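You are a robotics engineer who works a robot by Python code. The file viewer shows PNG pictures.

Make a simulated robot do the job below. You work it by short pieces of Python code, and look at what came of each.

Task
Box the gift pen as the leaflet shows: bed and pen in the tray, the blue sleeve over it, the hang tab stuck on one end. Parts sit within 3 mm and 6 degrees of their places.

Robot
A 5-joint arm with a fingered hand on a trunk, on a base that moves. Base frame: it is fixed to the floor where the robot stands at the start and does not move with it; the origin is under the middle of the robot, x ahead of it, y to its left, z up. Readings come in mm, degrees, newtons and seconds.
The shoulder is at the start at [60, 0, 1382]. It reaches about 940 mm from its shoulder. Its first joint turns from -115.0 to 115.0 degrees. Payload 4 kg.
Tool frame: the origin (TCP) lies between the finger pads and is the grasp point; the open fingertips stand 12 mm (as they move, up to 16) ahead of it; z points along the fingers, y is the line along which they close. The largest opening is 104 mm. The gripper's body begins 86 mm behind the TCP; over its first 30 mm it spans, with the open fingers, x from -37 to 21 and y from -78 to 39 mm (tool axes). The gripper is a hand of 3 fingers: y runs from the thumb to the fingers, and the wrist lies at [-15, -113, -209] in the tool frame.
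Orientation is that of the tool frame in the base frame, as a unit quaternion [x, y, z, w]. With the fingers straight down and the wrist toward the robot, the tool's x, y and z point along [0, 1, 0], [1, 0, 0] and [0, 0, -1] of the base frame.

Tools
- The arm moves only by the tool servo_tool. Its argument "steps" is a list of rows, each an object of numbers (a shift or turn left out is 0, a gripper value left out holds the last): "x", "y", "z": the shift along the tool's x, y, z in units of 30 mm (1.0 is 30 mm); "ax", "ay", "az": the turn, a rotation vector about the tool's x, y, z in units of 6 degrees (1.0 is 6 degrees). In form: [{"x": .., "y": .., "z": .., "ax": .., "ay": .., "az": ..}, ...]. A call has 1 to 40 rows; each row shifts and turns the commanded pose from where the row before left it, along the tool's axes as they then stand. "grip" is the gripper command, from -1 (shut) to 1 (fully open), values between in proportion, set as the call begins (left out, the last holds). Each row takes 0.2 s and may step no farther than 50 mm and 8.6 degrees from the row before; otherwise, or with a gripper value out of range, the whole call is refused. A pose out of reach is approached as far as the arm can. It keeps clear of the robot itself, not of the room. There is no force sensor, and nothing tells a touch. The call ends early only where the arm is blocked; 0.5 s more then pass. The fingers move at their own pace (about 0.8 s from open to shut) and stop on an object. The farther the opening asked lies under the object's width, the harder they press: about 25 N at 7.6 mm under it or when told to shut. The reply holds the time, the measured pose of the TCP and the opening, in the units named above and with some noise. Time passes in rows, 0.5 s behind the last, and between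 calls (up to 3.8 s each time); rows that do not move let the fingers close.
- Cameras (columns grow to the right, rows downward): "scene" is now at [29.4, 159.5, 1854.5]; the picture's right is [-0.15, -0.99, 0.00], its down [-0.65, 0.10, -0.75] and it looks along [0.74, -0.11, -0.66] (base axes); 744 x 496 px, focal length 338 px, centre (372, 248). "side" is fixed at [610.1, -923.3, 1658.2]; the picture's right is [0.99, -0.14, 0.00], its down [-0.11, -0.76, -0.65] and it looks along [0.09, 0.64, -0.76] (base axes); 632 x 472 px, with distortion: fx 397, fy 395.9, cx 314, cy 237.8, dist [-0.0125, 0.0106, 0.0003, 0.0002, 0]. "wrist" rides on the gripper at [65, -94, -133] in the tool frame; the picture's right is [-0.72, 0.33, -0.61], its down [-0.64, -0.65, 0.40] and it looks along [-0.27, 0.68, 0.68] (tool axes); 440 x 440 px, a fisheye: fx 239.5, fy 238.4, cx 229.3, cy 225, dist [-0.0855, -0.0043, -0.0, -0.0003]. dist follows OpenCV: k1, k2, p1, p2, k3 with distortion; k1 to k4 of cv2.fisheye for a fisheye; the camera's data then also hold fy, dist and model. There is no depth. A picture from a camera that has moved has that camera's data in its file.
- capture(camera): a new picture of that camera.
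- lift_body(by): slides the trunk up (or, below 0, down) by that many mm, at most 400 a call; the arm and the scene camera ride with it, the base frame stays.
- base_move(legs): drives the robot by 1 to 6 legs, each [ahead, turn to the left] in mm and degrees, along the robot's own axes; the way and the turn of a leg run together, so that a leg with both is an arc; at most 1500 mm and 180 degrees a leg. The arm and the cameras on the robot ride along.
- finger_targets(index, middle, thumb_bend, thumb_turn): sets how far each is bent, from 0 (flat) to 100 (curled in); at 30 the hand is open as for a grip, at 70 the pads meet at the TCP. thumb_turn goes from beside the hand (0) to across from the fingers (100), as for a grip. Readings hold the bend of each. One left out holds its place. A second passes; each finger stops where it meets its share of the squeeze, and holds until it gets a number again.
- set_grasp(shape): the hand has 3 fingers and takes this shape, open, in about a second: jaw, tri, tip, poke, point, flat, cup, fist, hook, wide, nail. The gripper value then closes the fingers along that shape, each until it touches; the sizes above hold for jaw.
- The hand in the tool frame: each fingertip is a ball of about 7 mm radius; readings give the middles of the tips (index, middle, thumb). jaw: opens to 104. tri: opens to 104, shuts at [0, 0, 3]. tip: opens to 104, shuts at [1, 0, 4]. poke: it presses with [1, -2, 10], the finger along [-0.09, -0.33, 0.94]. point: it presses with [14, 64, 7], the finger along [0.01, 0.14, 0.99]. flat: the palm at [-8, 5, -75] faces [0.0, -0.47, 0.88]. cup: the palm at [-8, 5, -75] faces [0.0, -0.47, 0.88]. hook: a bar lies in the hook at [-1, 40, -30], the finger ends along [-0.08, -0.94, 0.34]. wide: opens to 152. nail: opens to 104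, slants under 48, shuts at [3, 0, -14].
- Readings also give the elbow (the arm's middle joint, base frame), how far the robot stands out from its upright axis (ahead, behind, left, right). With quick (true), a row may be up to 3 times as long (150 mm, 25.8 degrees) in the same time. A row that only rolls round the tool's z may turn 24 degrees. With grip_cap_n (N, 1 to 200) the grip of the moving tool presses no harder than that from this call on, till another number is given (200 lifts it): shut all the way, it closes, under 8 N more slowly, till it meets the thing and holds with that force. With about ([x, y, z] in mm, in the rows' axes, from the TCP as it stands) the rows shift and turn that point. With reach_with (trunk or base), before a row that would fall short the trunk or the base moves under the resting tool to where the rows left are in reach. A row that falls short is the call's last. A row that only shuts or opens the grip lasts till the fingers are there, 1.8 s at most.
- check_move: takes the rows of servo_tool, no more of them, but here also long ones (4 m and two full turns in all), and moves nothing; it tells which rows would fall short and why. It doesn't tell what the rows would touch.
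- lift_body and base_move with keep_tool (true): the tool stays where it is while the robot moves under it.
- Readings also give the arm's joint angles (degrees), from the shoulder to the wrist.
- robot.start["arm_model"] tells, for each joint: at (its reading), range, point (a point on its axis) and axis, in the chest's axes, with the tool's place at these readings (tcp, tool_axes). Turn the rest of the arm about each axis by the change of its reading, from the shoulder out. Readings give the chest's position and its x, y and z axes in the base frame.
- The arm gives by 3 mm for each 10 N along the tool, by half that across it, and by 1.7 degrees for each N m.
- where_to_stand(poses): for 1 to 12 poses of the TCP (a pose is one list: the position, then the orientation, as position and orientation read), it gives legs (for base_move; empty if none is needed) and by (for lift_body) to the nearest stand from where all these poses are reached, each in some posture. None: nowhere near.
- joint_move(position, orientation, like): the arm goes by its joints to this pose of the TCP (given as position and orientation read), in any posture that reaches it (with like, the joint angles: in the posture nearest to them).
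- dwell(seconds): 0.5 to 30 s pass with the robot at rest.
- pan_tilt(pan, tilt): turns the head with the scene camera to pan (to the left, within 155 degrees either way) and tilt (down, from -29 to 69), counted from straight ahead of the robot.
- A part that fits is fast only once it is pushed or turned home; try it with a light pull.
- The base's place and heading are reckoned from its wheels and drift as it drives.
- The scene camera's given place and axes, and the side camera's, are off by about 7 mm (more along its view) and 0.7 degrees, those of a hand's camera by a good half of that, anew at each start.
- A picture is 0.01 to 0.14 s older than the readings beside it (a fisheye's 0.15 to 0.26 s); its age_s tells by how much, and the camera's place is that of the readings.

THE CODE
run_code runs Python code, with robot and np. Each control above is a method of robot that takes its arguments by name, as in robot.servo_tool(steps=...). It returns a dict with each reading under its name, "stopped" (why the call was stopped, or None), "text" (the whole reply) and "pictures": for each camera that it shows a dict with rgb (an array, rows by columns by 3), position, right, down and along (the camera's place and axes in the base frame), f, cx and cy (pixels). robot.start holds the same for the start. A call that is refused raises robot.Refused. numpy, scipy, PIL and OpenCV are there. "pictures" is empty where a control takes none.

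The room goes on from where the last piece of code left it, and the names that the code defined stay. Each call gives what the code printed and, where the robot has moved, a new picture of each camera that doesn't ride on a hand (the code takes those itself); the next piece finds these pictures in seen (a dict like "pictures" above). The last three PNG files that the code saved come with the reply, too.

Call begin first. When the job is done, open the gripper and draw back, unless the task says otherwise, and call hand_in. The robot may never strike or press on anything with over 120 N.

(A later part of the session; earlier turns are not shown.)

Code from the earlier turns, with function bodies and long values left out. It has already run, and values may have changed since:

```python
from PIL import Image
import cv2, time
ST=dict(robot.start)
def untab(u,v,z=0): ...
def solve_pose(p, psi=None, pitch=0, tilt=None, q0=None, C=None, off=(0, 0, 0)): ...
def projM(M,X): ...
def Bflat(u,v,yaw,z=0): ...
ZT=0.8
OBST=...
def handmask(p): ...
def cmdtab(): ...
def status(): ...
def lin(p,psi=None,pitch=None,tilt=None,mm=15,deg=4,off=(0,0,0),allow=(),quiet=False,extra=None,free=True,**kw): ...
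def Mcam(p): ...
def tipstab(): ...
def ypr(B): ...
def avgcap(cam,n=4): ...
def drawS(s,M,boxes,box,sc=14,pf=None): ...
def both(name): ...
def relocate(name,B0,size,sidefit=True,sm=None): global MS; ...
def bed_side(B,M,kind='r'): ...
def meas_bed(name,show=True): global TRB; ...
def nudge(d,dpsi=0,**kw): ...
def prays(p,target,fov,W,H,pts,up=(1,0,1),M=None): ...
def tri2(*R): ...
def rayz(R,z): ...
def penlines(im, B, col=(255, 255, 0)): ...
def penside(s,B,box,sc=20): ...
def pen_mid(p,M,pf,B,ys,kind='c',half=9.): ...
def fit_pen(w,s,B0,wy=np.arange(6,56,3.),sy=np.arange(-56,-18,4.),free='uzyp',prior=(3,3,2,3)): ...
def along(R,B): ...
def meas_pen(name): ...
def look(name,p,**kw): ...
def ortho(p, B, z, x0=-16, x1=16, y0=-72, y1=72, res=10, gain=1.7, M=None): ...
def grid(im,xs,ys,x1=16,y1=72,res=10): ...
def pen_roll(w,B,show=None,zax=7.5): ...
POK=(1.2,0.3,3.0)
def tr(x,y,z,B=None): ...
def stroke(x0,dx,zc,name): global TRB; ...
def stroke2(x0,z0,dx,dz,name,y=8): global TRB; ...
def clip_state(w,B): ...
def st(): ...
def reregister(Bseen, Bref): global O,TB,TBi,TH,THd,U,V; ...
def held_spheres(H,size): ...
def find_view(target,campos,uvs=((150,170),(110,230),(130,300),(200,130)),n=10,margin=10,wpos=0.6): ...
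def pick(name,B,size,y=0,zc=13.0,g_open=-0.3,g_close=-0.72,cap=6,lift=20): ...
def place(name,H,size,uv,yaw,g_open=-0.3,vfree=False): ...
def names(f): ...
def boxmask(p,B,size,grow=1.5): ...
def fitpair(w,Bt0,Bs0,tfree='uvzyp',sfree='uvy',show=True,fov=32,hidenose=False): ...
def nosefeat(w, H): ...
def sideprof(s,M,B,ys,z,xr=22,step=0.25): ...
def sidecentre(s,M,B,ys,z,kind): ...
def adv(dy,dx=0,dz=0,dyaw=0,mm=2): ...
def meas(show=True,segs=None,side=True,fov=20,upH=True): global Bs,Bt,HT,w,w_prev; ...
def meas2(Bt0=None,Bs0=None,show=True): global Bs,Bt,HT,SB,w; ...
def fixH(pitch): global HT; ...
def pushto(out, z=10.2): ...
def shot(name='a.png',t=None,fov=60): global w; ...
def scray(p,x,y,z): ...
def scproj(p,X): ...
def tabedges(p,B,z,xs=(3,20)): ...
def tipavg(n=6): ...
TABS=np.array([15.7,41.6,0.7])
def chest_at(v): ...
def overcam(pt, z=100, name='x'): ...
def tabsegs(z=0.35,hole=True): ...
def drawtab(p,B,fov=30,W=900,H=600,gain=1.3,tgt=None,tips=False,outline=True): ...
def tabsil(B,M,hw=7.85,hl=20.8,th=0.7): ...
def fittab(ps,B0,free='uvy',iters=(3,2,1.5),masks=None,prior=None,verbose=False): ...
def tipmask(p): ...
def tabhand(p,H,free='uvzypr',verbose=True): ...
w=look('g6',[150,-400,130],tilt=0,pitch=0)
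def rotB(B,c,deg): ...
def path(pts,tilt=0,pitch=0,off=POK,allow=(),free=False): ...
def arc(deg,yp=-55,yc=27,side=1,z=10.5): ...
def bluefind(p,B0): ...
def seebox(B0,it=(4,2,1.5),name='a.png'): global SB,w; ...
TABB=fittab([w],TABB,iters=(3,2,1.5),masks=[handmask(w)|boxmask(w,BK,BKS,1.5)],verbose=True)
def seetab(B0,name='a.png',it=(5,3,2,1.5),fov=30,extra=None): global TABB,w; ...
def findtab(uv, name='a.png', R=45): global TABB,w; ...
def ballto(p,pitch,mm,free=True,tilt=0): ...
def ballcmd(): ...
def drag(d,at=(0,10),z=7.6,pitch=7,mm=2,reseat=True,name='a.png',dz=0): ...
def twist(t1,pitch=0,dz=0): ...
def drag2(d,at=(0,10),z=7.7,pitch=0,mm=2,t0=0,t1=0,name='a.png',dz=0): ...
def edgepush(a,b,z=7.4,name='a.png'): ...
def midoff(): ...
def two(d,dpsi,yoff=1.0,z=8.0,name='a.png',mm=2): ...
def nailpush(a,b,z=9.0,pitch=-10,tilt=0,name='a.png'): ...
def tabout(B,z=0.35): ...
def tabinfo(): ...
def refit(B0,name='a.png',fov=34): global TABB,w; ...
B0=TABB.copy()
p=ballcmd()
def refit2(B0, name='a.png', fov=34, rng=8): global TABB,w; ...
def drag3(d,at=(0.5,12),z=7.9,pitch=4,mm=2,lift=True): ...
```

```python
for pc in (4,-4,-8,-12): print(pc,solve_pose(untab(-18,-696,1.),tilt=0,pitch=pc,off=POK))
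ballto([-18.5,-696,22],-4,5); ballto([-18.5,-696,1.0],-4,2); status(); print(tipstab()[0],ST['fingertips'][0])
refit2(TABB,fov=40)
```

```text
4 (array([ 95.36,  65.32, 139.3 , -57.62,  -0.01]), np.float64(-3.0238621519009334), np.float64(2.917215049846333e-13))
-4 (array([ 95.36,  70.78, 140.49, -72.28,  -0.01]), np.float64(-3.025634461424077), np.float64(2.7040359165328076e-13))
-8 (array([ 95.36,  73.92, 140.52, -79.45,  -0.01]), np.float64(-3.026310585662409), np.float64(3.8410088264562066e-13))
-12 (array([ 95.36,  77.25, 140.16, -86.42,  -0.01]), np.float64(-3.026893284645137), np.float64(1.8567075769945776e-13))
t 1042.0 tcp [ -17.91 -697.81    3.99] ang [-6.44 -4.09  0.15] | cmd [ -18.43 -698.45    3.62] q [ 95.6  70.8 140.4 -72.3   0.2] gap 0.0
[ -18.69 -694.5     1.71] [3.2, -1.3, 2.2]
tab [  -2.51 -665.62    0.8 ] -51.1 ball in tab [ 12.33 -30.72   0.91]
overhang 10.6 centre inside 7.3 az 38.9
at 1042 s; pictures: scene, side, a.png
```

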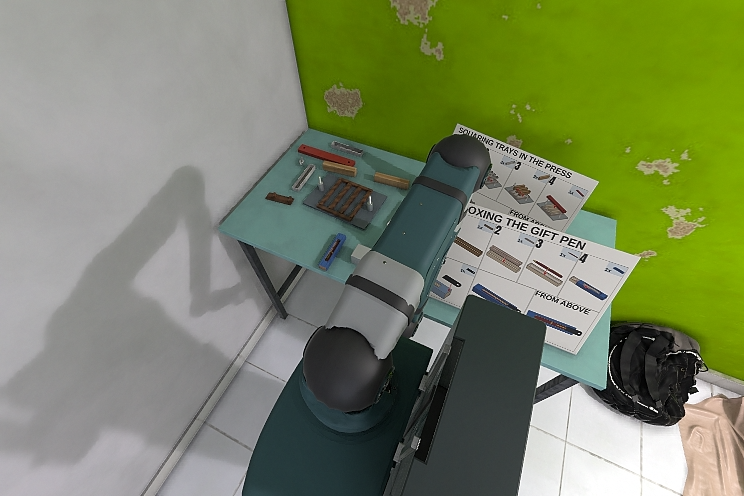

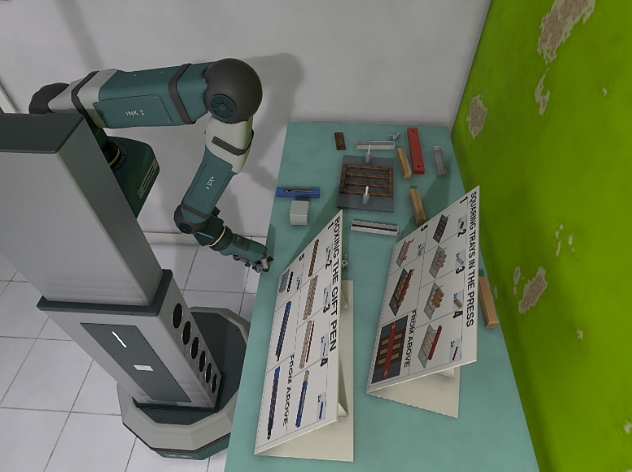

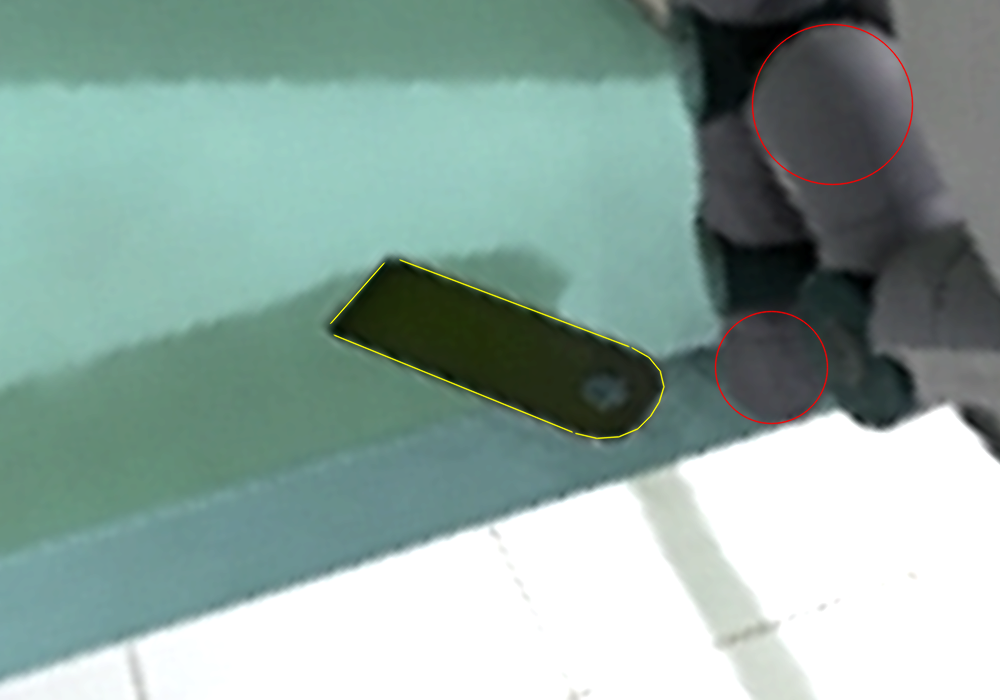

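```python
def edgefit(p,vs):
    M=Mcam(p); mk=handmask(p); out=[]
    for v in vs:
        us=np.arange(-17,-3,.25); q=projM(M,np.c_[us,np.full(len(us),v),np.full(len(us),ZT)]).astype(np.float32)
        g=cv2.remap(p['rgbf'].astype(np.float32),q[:,0][None],q[:,1][None],cv2.INTER_LINEAR)[0]
        d=np.convolve(np.gradient(g[:,1]),np.ones(5)/5,'same'); i=np.argmax(d[4:-4])+4; out.append((v,us[i],d[i].round(1)))
    return np.array(out)
print(edgefit(w,[-600,-615,-630,-645,-655]))
ballto(ballcmd()+[0,11,-0.5],-4,1.0,False); print(tipstab()[0],ST['fingertips'][0])
refit2(TABB,fov=40)
```

```text
[[-600.    -11.75    1.1 ]
 [-615.    -12.      1.  ]
 [-630.    -12.5     0.3 ]
 [-645.    -13.      0.4 ]
 [-655.     -4.25    0.4 ]]
[ -16.95 -685.55    1.37] [1.9, 0.6, 3.3]
tab [  -0.89 -663.61    0.8 ] -53.1 ball in tab [  7.89 -26.03   0.57]
overhang 9.3 centre inside 8.9 az 36.9
at 1045 s; pictures: scene, side, a.png
```

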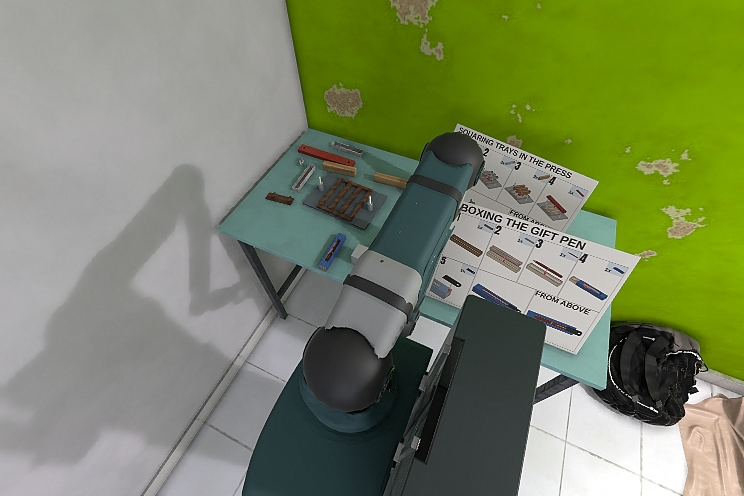

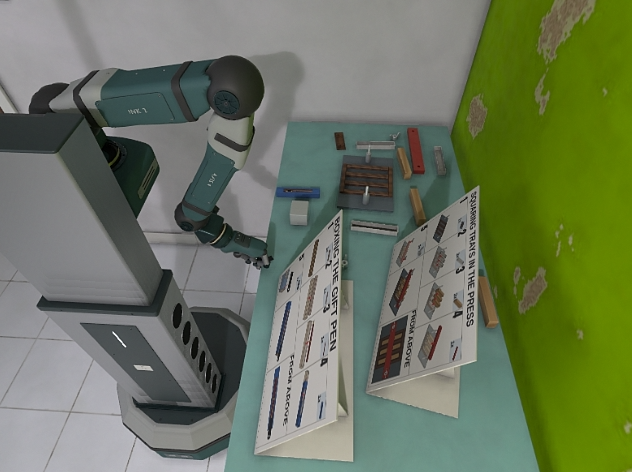

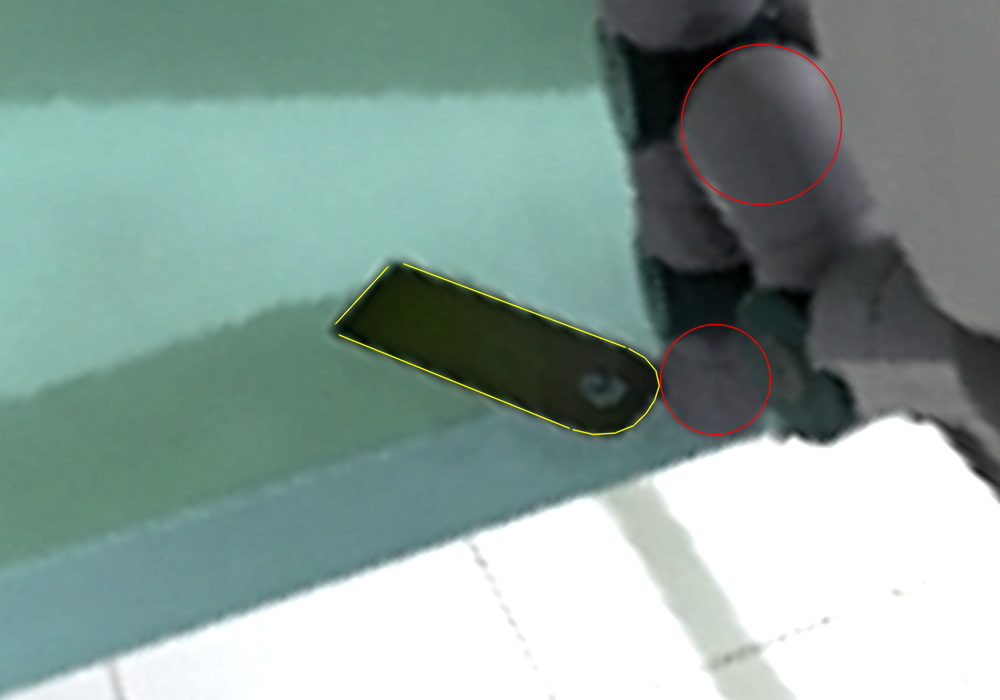

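```python
UE=-12.3
ballto(ballcmd()+[0,7,0],-4,1.0,False); print(tipstab()[0],ST['fingertips'][0])
B0=TABB.copy(); B0[:2,3]+=[1.5,3]; refit2(B0,fov=40)
```

```text
[ -17.09 -677.82    1.45] [1.9, 0.6, 3.3]
tab [   2.3  -658.57    0.8 ] -55.8 ball in tab [  5.02 -26.85   0.65]
overhang 3.9 centre inside 14.6 az 34.2
at 1047 s; pictures: scene, side, a.png
```

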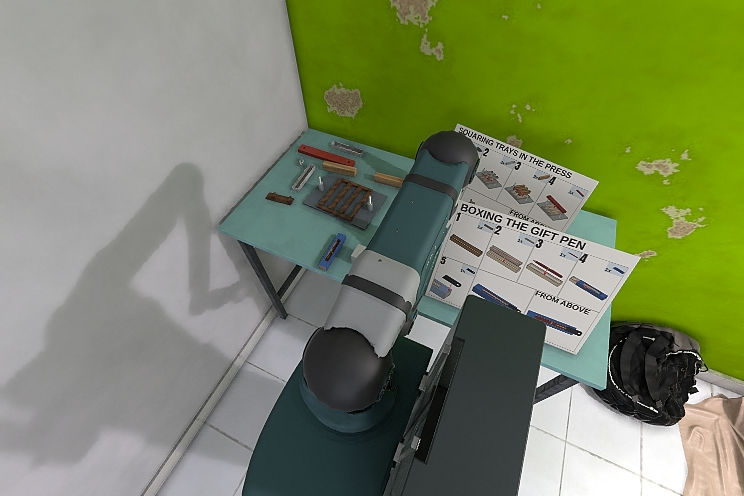

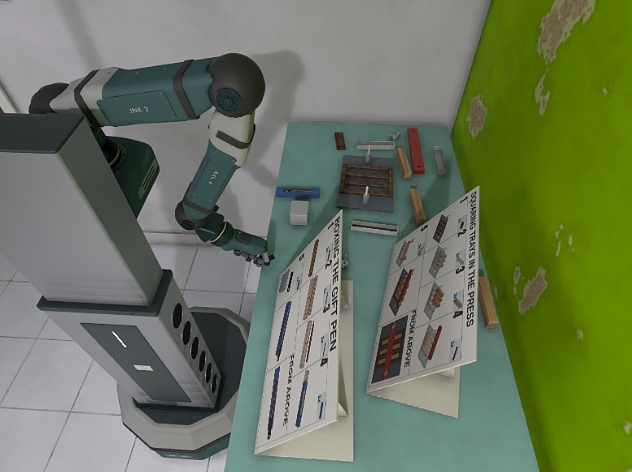

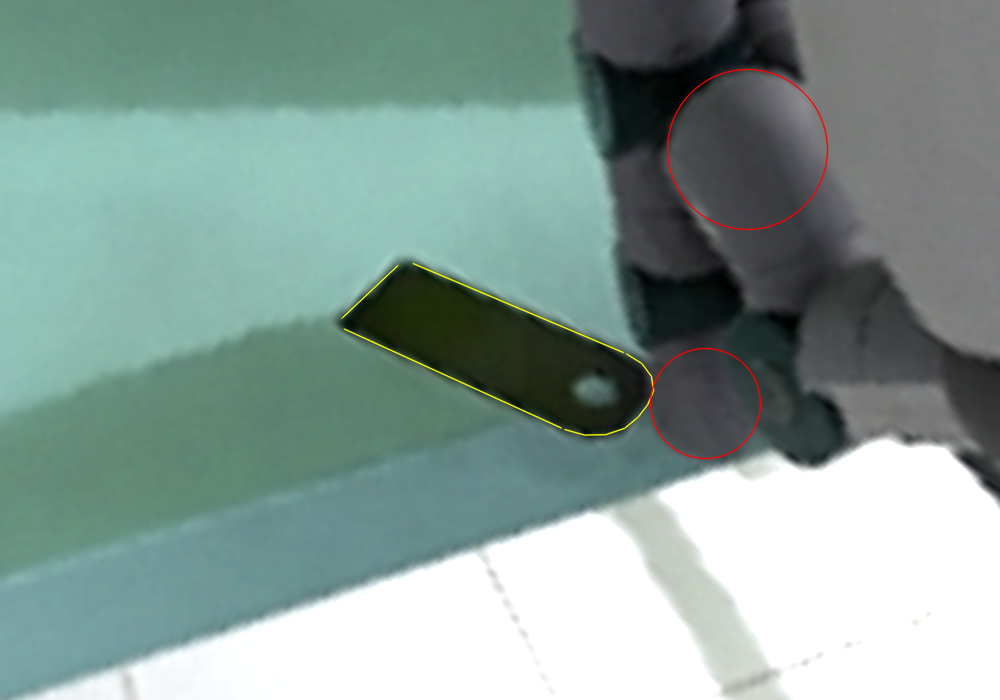

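```python
p=ballcmd(); ballto([p[0]-2,p[1]-5,p[2]],-4,2,False); ballto([p[0]-2,p[1]-5,24],-4,4); ballto([10,-672,24],4,5)
UE=-9.8; B0=TABB.copy(); B0[:2,3]+=[2,-2.3]; refit2(B0); print(edgefit(w,[-600,-615,-630,-645,-655,-680]))
drag3([-8,-5],at=(0.3,15),z=7.7)
```

```text
tab [   2.26 -658.24    0.8 ] -55.4 ball in tab [16.35 -0.61 25.02]
overhang 6.4 centre inside 12.1 az 34.6
[[-600.    -14.75    0.8 ]
 [-615.     -9.5     4.  ]
 [-630.    -10.      4.2 ]
 [-645.    -10.      5.6 ]
 [-655.    -10.      6.1 ]
 [-680.    -10.75    6.7 ]]
ball [  14.9 -650.7    8.6] [2.4, -0.3, 3.5] -> [   5.6 -655.4    8. ] [2.2, -0.7, 3.6]
tab [   1.37 -663.71    0.8 ] -56.1 ball in tab [ 8.28  5.66 23.39]
overhang 7.4 centre inside 11.2 az 33.9
at 1060 s; pictures: scene, side, a.png
```

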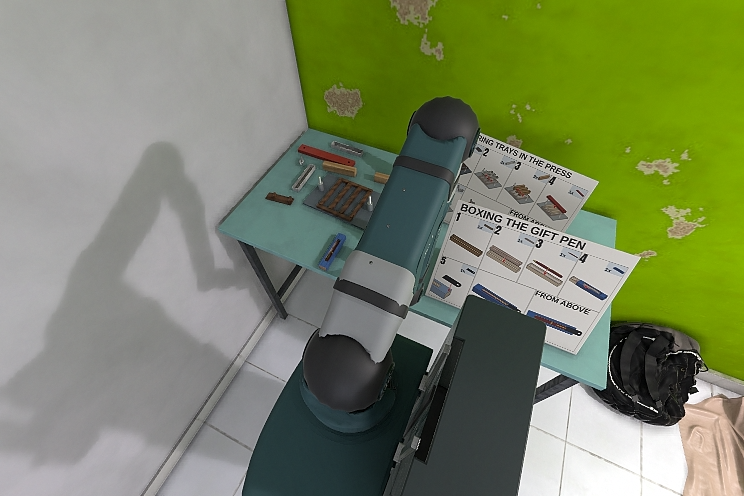

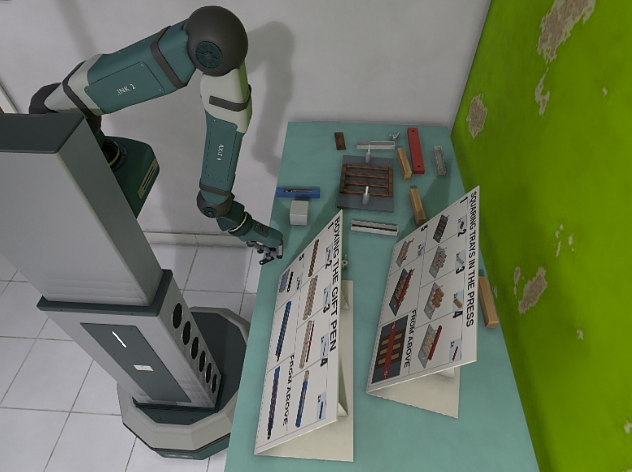

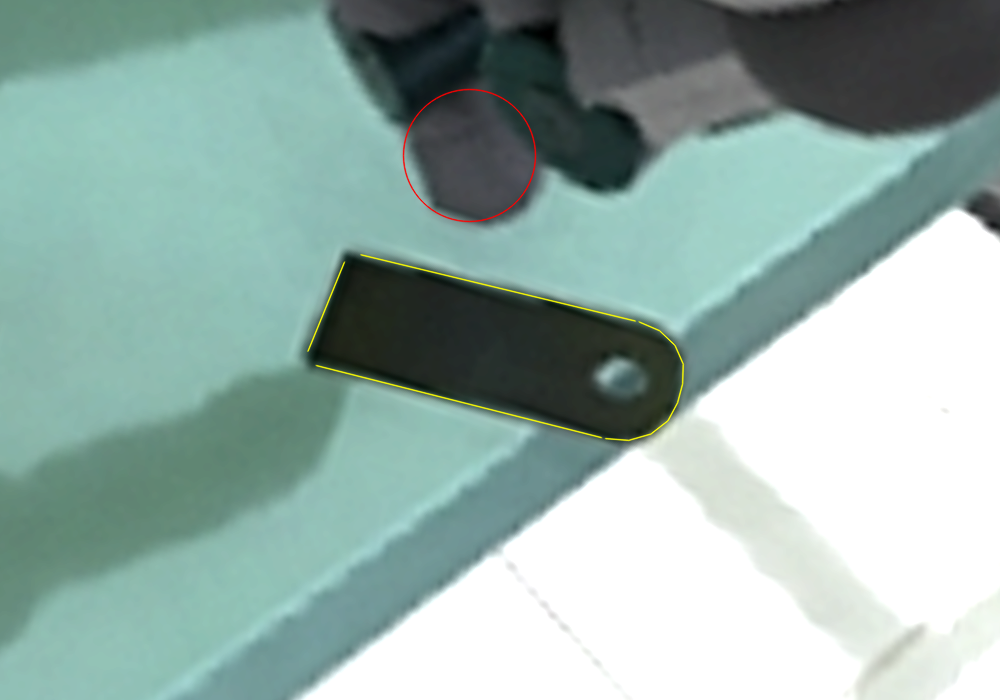

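```python
UE=-10.1
drag3([-6.5,0],at=(1.0,11),z=8.0,mm=6.5)
```

```text
ball [   8.6 -659.5    9.5] [2.4, -0.8, 2.0] -> [   2.8 -658.8    9.3] [2.6, -0.1, 2.7]
tab [  -0.68 -662.4     0.8 ] -55.8 ball in tab [12.67 -0.66 23.13]
overhang 9.1 centre inside 9.4 az 34.2
at 1067 s; pictures: scene, side, a.png
```

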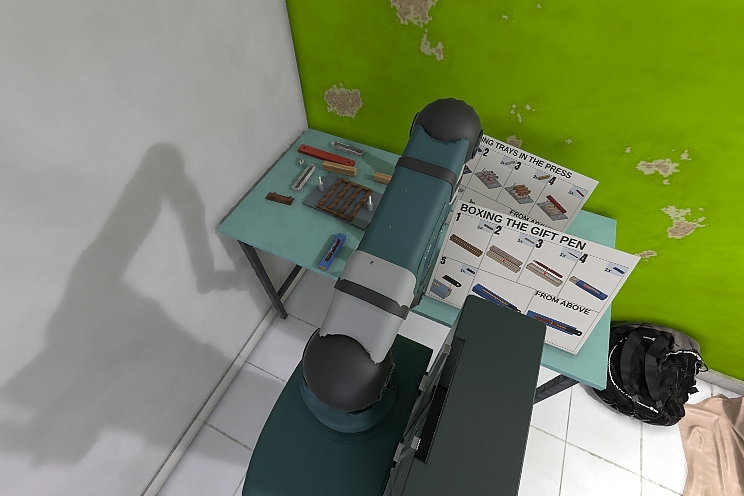

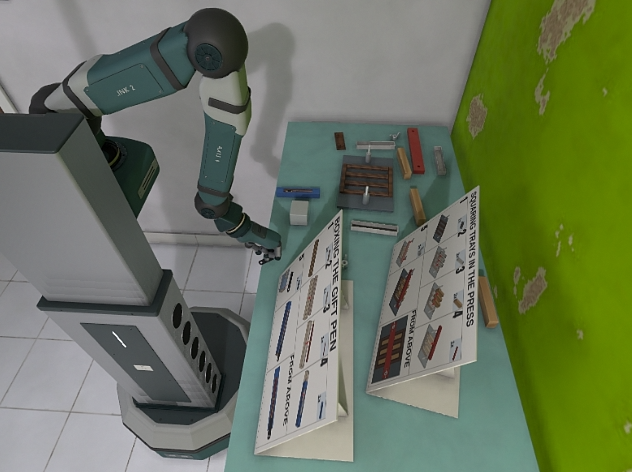

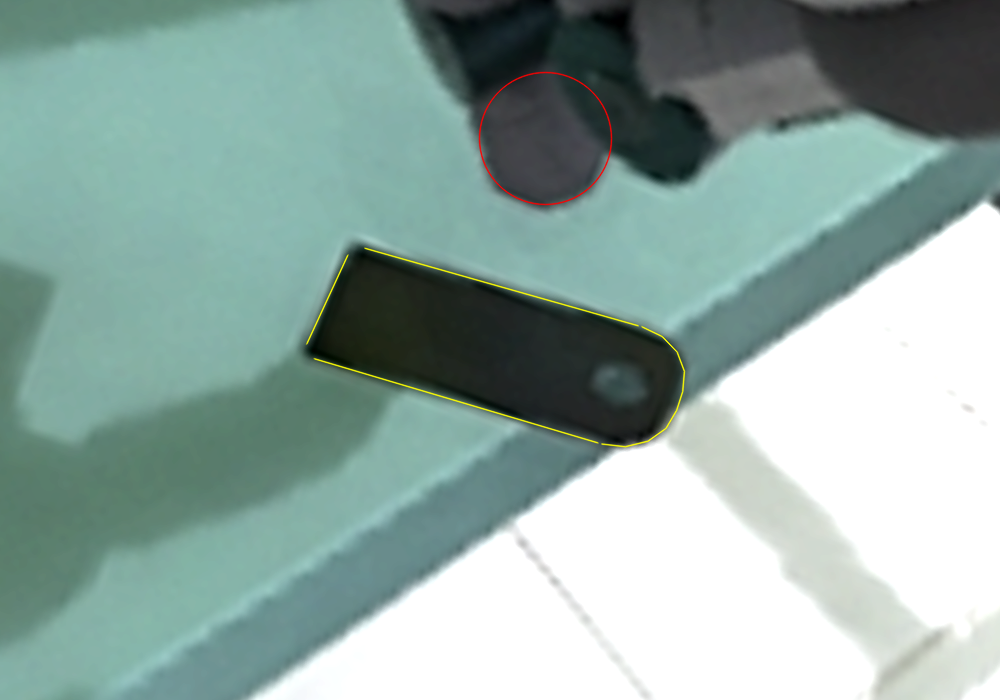

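```python
for k in range(2):
    if UE-tabout(TABB)[:,0].min()>12: break
    drag3([-5.5,0],at=(1.0,12),z=8.0,mm=6.5)
print(edgefit(w,[-615,-630,-645,-685]))
```

```text
ball [   9.3 -656.4    9.4] [2.0, -0.9, 1.6] -> [   3.1 -656.4    7.7] [2.2, -1.1, 3.5]
tab [   0.7  -662.89    0.8 ] -55.5 ball in tab [ 9.31 -0.34 24.29]
overhang 7.7 centre inside 10.8 az 34.5
ball [  11.5 -657.3    8.8] [2.0, -1.4, 2.8] -> [   6.5 -657.3    8.8] [2.0, -0.8, 3.5]
tab [  -3.58 -661.67    0.8 ] -55.4 ball in tab [15.65  6.5  21.6 ]
overhang 12.0 centre inside 6.5 az 34.6
[[-615.     -9.75    5.  ]
 [-630.     -9.75    4.5 ]
 [-645.    -10.25    5.9 ]
 [-685.    -10.75    7.1 ]]
at 1082 s; pictures: scene, side, a.png
```

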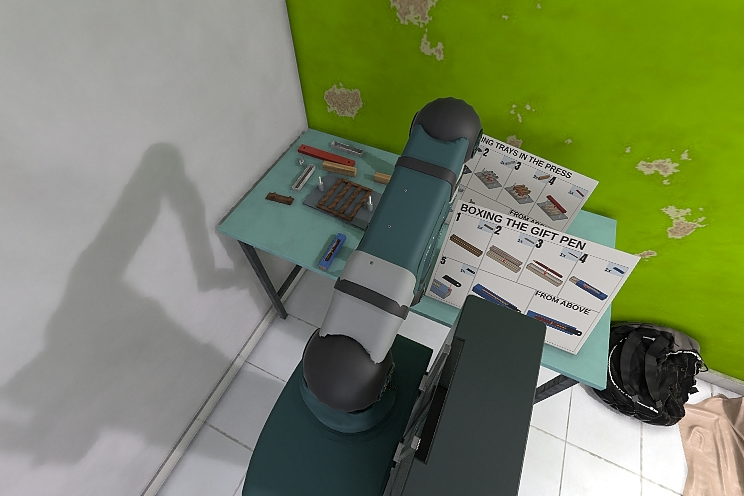

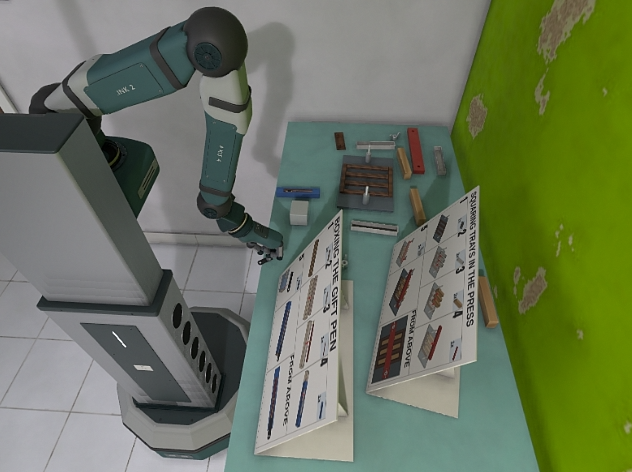

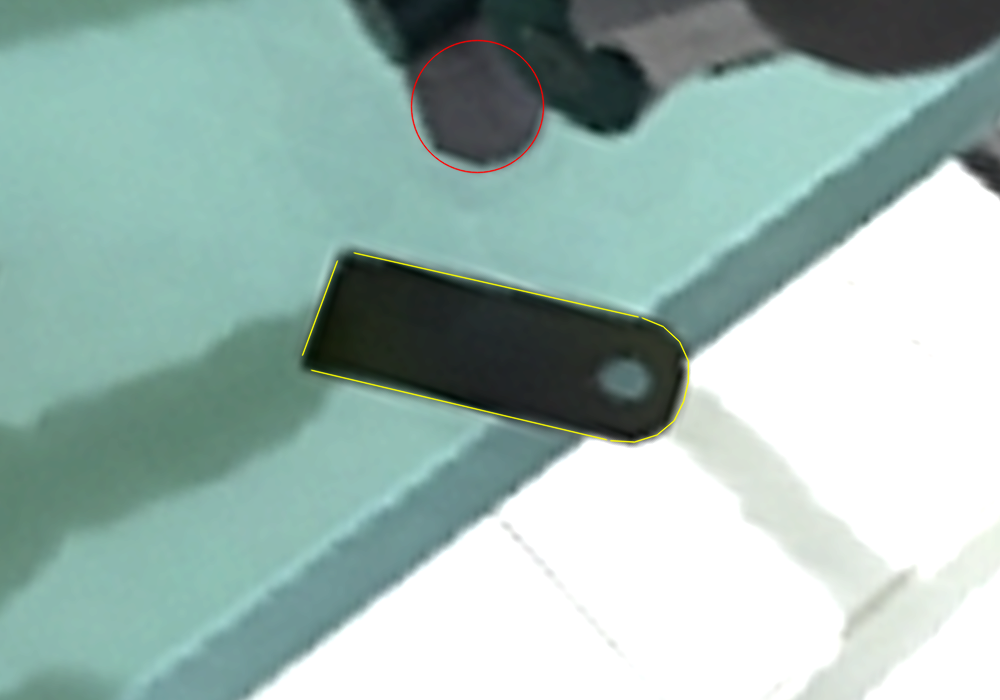

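```python
UE=-10.4; POK2=np.array([2.2,-0.5,2.9])
def bto(p,pitch=4,mm=2,free=True): lin(p,tilt=0,pitch=pitch,off=POK2,mm=mm,allow=('tab','table'),free=free,quiet=True)
def bcmd():
    T=cmdtab(); return T[:3,3]+T[:3,:3]@POK2
bto([-17.5,-689,22],mm=5); bto([-17.5,-689,4.0]); print(tipstab()[0]); refit2(TABB,None); print(edgefit(w,[-615,-630,-645]))
bto(bcmd()+[0,10,0],mm=1,free=False); print(tipstab()[0]); B0=TABB.copy(); B0[:2,3]+=[0,2]; refit2(B0,fov=40)
```

```text
[ -17.01 -688.45    3.8 ]
tab [  -3.42 -662.62    0.8 ] -55.4 ball in tab [ 13.55 -25.85   3.  ]
overhang 11.5 centre inside 7.0 az 34.6
[[-615.    -10.75    0.8 ]
 [-630.    -12.25    0.1 ]
 [-645.    -11.75    0.7 ]]
[ -17.08 -677.95    2.8 ]
tab [  -2.92 -657.56    0.8 ] -61.2 ball in tab [ 11.04 -22.23   2.  ]
overhang 11.7 centre inside 7.5 az 28.8
at 1089 s; pictures: scene, side, a.png
```

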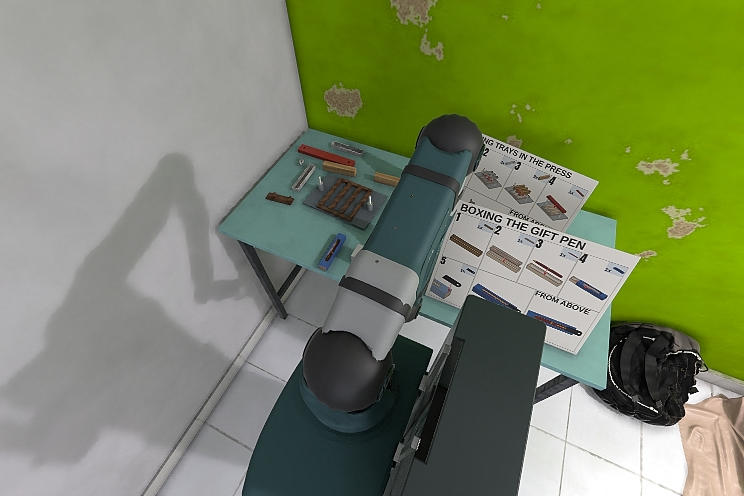

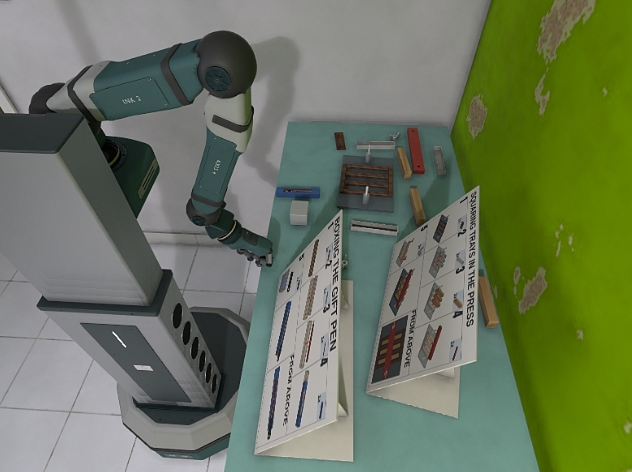

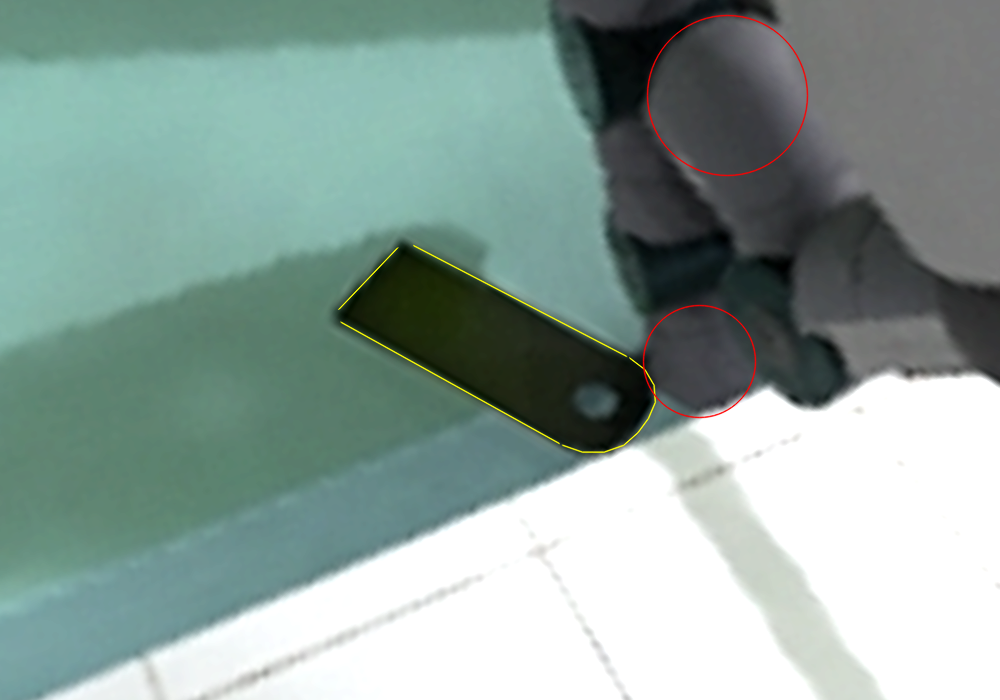

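```python
for k in range(3):
    bto(bcmd()+[0,6,0],mm=1,free=False); print(tipstab()[0]); B0=TABB.copy(); B0[:2,3]+=[0,4]; refit2(B0,fov=40)
    if TABB[0,3]-UE<6 or ypr(TABB)[0]<-84: break
```

```text
[ -16.83 -672.13    3.49]
tab [  -0.37 -653.21    0.8 ] -66.1 ball in tab [ 10.63 -22.72   2.69]
overhang 9.7 centre inside 10.0 az 23.9
[ -16.6  -667.16    3.78]
tab [   1.09 -649.74    0.8 ] -70.2 ball in tab [ 10.41 -22.55   2.98]
overhang 8.5 centre inside 11.5 az 19.8
[ -18.04 -659.82    3.68]
tab [   2.05 -644.64    0.8 ] -74.7 ball in tab [  9.33 -23.38   2.88]
overhang 7.9 centre inside 12.5 az 15.3
at 1095 s; pictures: scene, side, a.png
```

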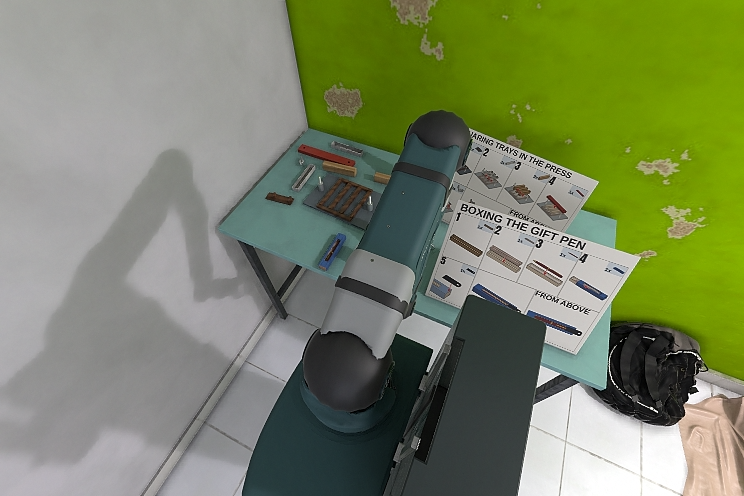

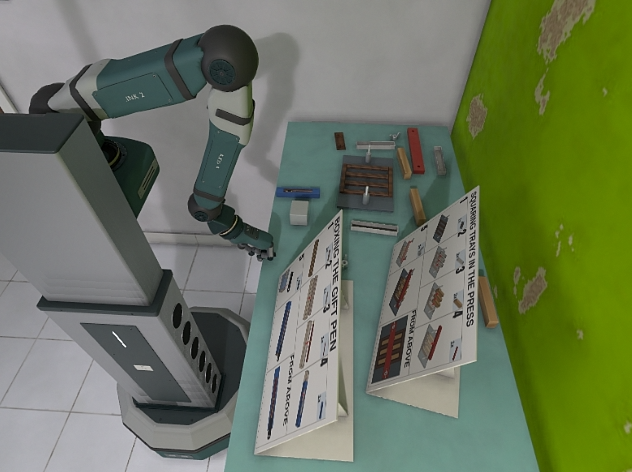

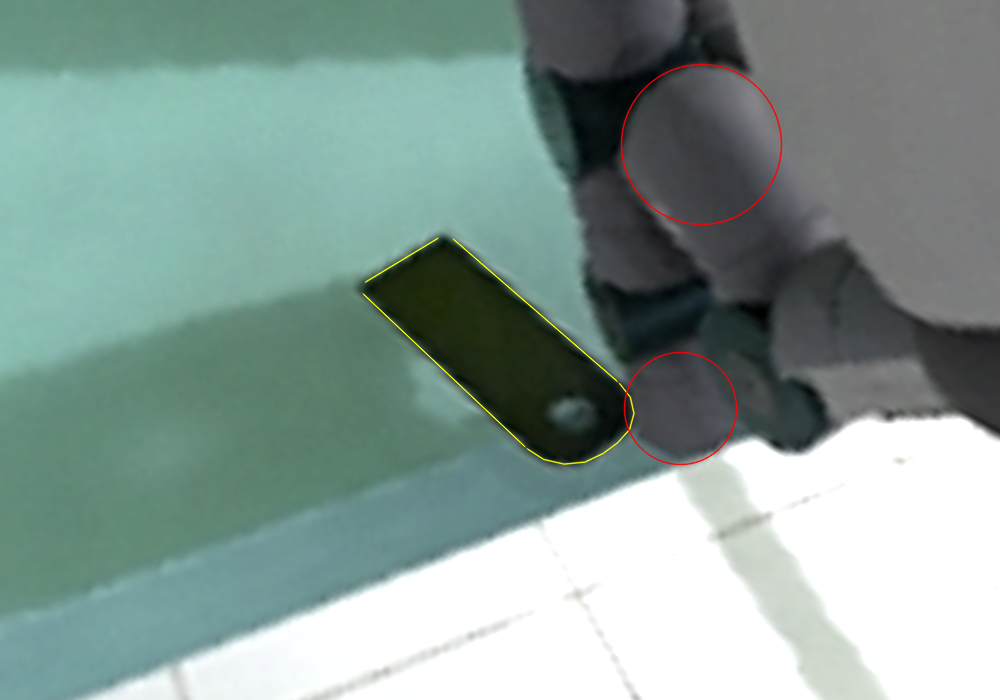

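```python
for k in range(2):
    bto(bcmd()+[0.3,6,0.3],mm=1,free=False); print(tipstab()[0]); B0=TABB.copy(); B0[:2,3]+=[1,4]; refit2(B0,None)
p=bcmd(); bto(p+[-2,-4,0],free=False); bto([p[0]-2,p[1]-4,24],mm=4); bto([8,TABB[1,3]-12,24],mm=5); refit2(TABB); print(edgefit(w,[-600,-612,-660,-670]))
```

```text
[ -17.41 -654.13    3.35]
tab [   4.74 -640.73    0.8 ] -78.2 ball in tab [  8.59 -24.41   2.55]
overhang 5.4 centre inside 15.1 az 11.8
[ -15.85 -648.12    5.16]
tab [   7.27 -636.77    0.8 ] -83.6 ball in tab [  8.7  -24.24   4.36]
overhang 3.0 centre inside 17.7 az 6.4
tab [   8.24 -636.77    0.8 ] -84.0 ball in tab [10.65 -0.67 22.85]
overhang 2.0 centre inside 18.6 az 6.0
[[-600.     -8.25    3.7 ]
 [-612.     -9.      3.5 ]
 [-660.     -9.5     5.7 ]
 [-670.     -9.25    4.7 ]]
at 1107 s; pictures: scene, side, a.png
```

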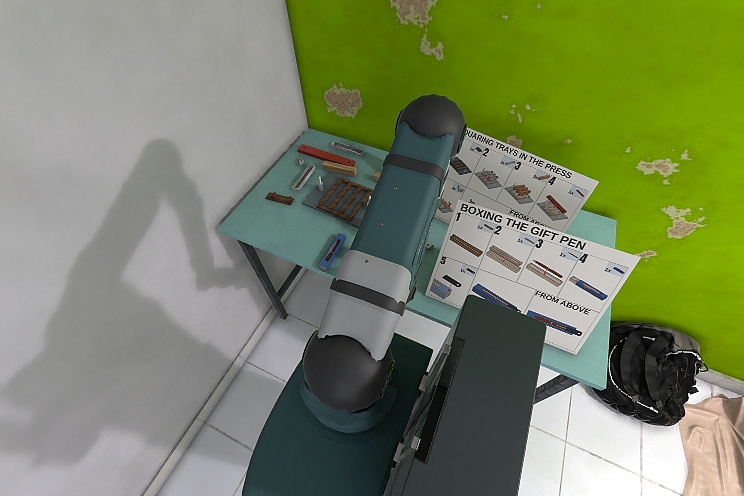

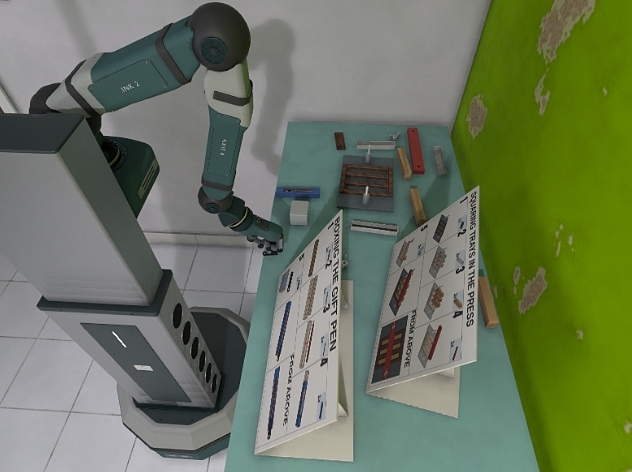

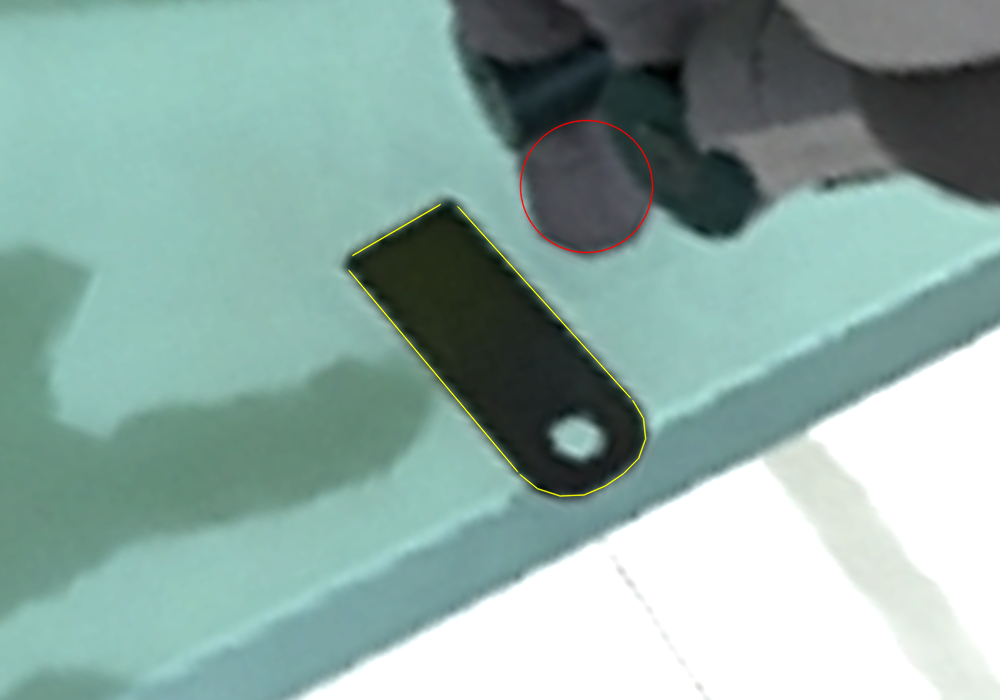

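```python
def edgehere():
    global UE
    v=TABB[1,3]; E=edgefit(w,[v+14,v+20,v+26,v+32,v-14,v-20,v-26]); E=E[E[:,2]>2.5]
    if len(E)>=2: UE=float(np.median(E[:,1]-0.018*(E[:,0]-v)))
    print('edge',round(UE,2),len(E),end=' '); tabinfo()
def stroke(d,at=(0.3,13),z=8.1,mm=6.5):
    p=bcmd(); bto([p[0],p[1],max(p[2],14)],mm=3)
    p=tr(at[0],at[1],0,TABB); bto([p[0],p[1],13],mm=5); bto([p[0],p[1],z],mm=1.5,free=False); a=tipstab()[0]
    bto(bcmd()+[d[0],d[1],0],mm=mm,free=False); b=tipstab()[0]; print('ball',a.round(1),'->',b.round(1))
    p=bcmd(); bto([p[0],p[1],15],mm=1.5); bto([p[0]+3,p[1]-14,24],mm=5)
    B0=TABB.copy(); B0[:2,3]+=np.array(d)*.55; refit2(B0); edgehere()
edgehere()
stroke([-8,-0.7])
stroke([-6,-0.5])
```

```text
edge -9.11 7 overhang 3.3 centre inside 17.3 az 6.0
ball [  20.9 -635.6    8.4] -> [  16.6 -635.8    9. ]
tab [   1.33 -637.      0.8 ] -84.2 ball in tab [14.69 13.72 21.95]
overhang 10.3 centre inside 10.4 az 5.8
edge -10.08 7 overhang 9.3 centre inside 11.4 az 5.8
ball [  14.6 -635.4    8.8] -> [   9.2 -636.3    8.6]
tab [  -2.97 -638.35    0.8 ] -84.5 ball in tab [13.18 13.07 21.17]
overhang 13.6 centre inside 7.1 az 5.5
edge -9.86 7 overhang 13.8 centre inside 6.9 az 5.5
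at 1122 s; pictures: scene, side, a.png
```

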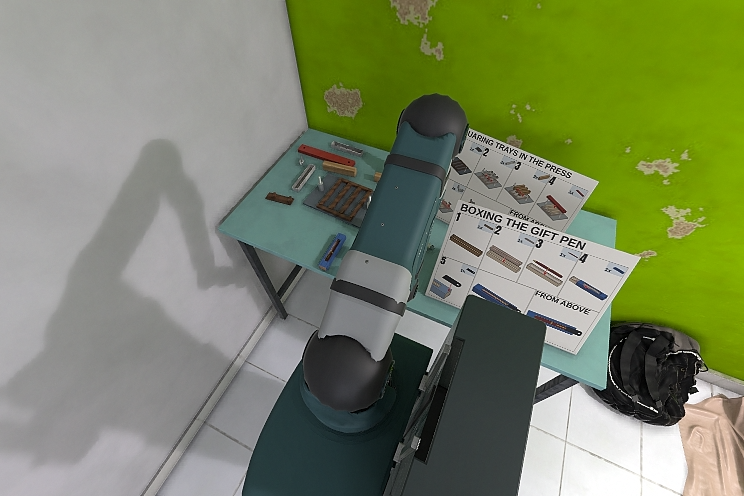

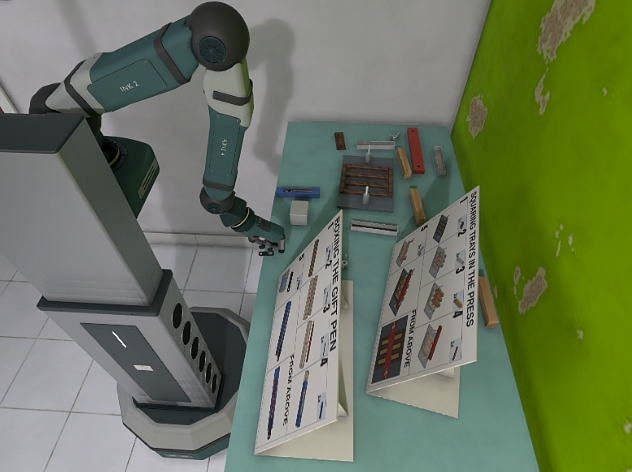

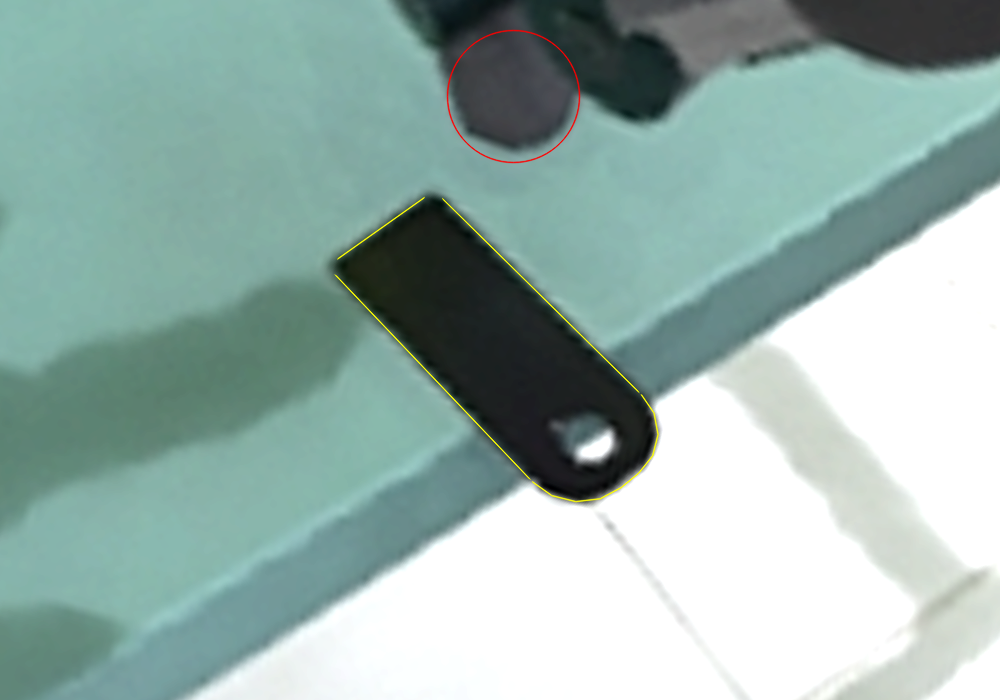

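```python
p=tr(0.3,13,0,TABB); bto([p[0],p[1],13],mm=5); bto([p[0],p[1],8.1],mm=1.5,free=False); a=tipstab()[0]
bto(bcmd()+[-4.2,-0.3,0],mm=4.2,free=False); print(a,tipstab()[0])
bto(bcmd()+[0,0,1.5],mm=1.5,free=False); print(tipstab()[0])
B0=TABB.copy(); B0[:2,3]+=[-3,0]; refit2(B0); edgehere()
```

```text
[  10.28 -637.07    8.65] [   6.74 -636.96    9.18]
[   7.09 -636.94   10.15]
tab [ -14.83 -639.97    0.8 ] -83.9 ball in tab [-0.7  22.12  9.35]
overhang 25.7 centre inside -5.0 az 6.1
edge -10.36 7 overhang 25.2 centre inside -4.5 az 6.1
at 1127 s; pictures: scene, side, a.png
```

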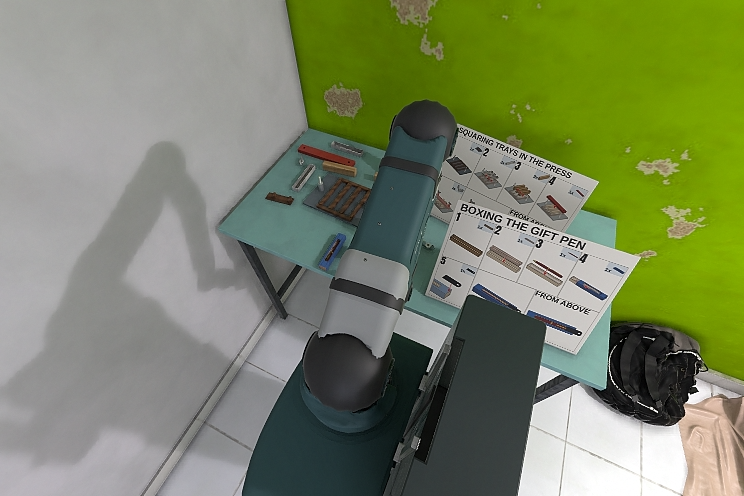

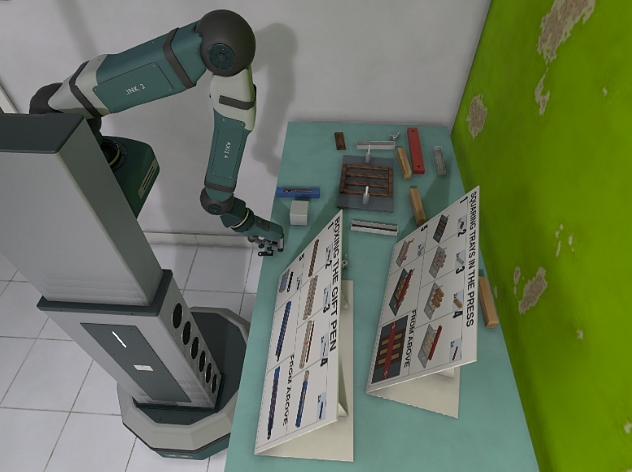

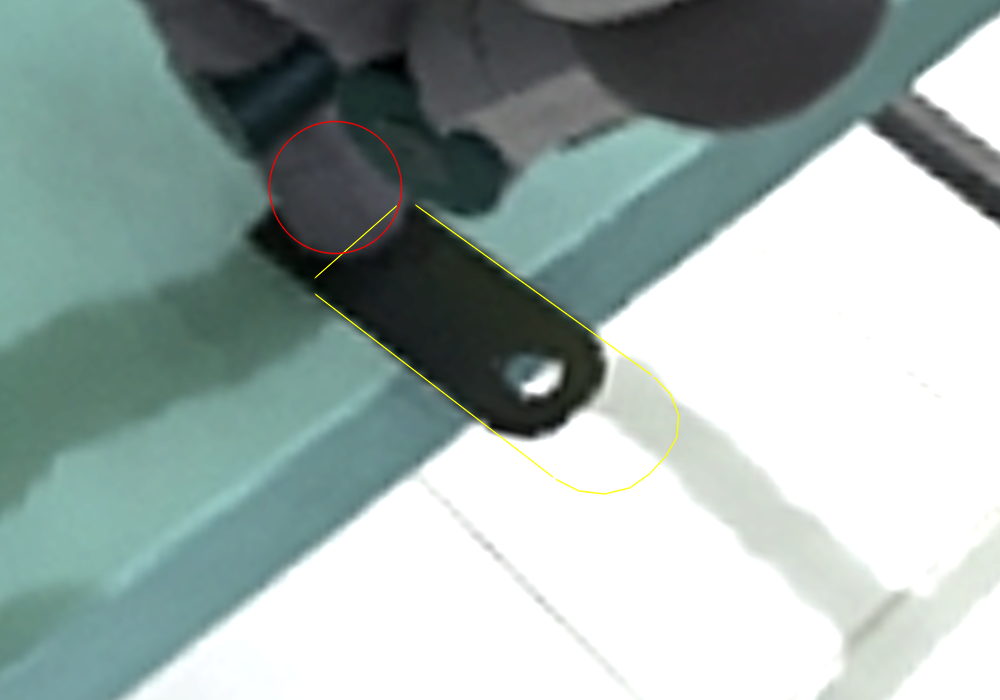

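```python
B0=TABB.copy(); B0[:3,3]=tr(0,10.7,0,TABB); TABB=B0
p=bcmd(); bto([p[0],p[1],15],mm=1.5); bto([p[0]+3,p[1]-14,24],mm=5); refit2(B0); edgehere()
```

```text
tab [  -4.31 -638.6     0.8 ] -84.4 ball in tab [14.26 14.08 22.78]
overhang 14.6 centre inside 6.1 az 5.6
edge -9.39 7 overhang 15.6 centre inside 5.1 az 5.6
at 1129 s; pictures: scene, side, a.png
```

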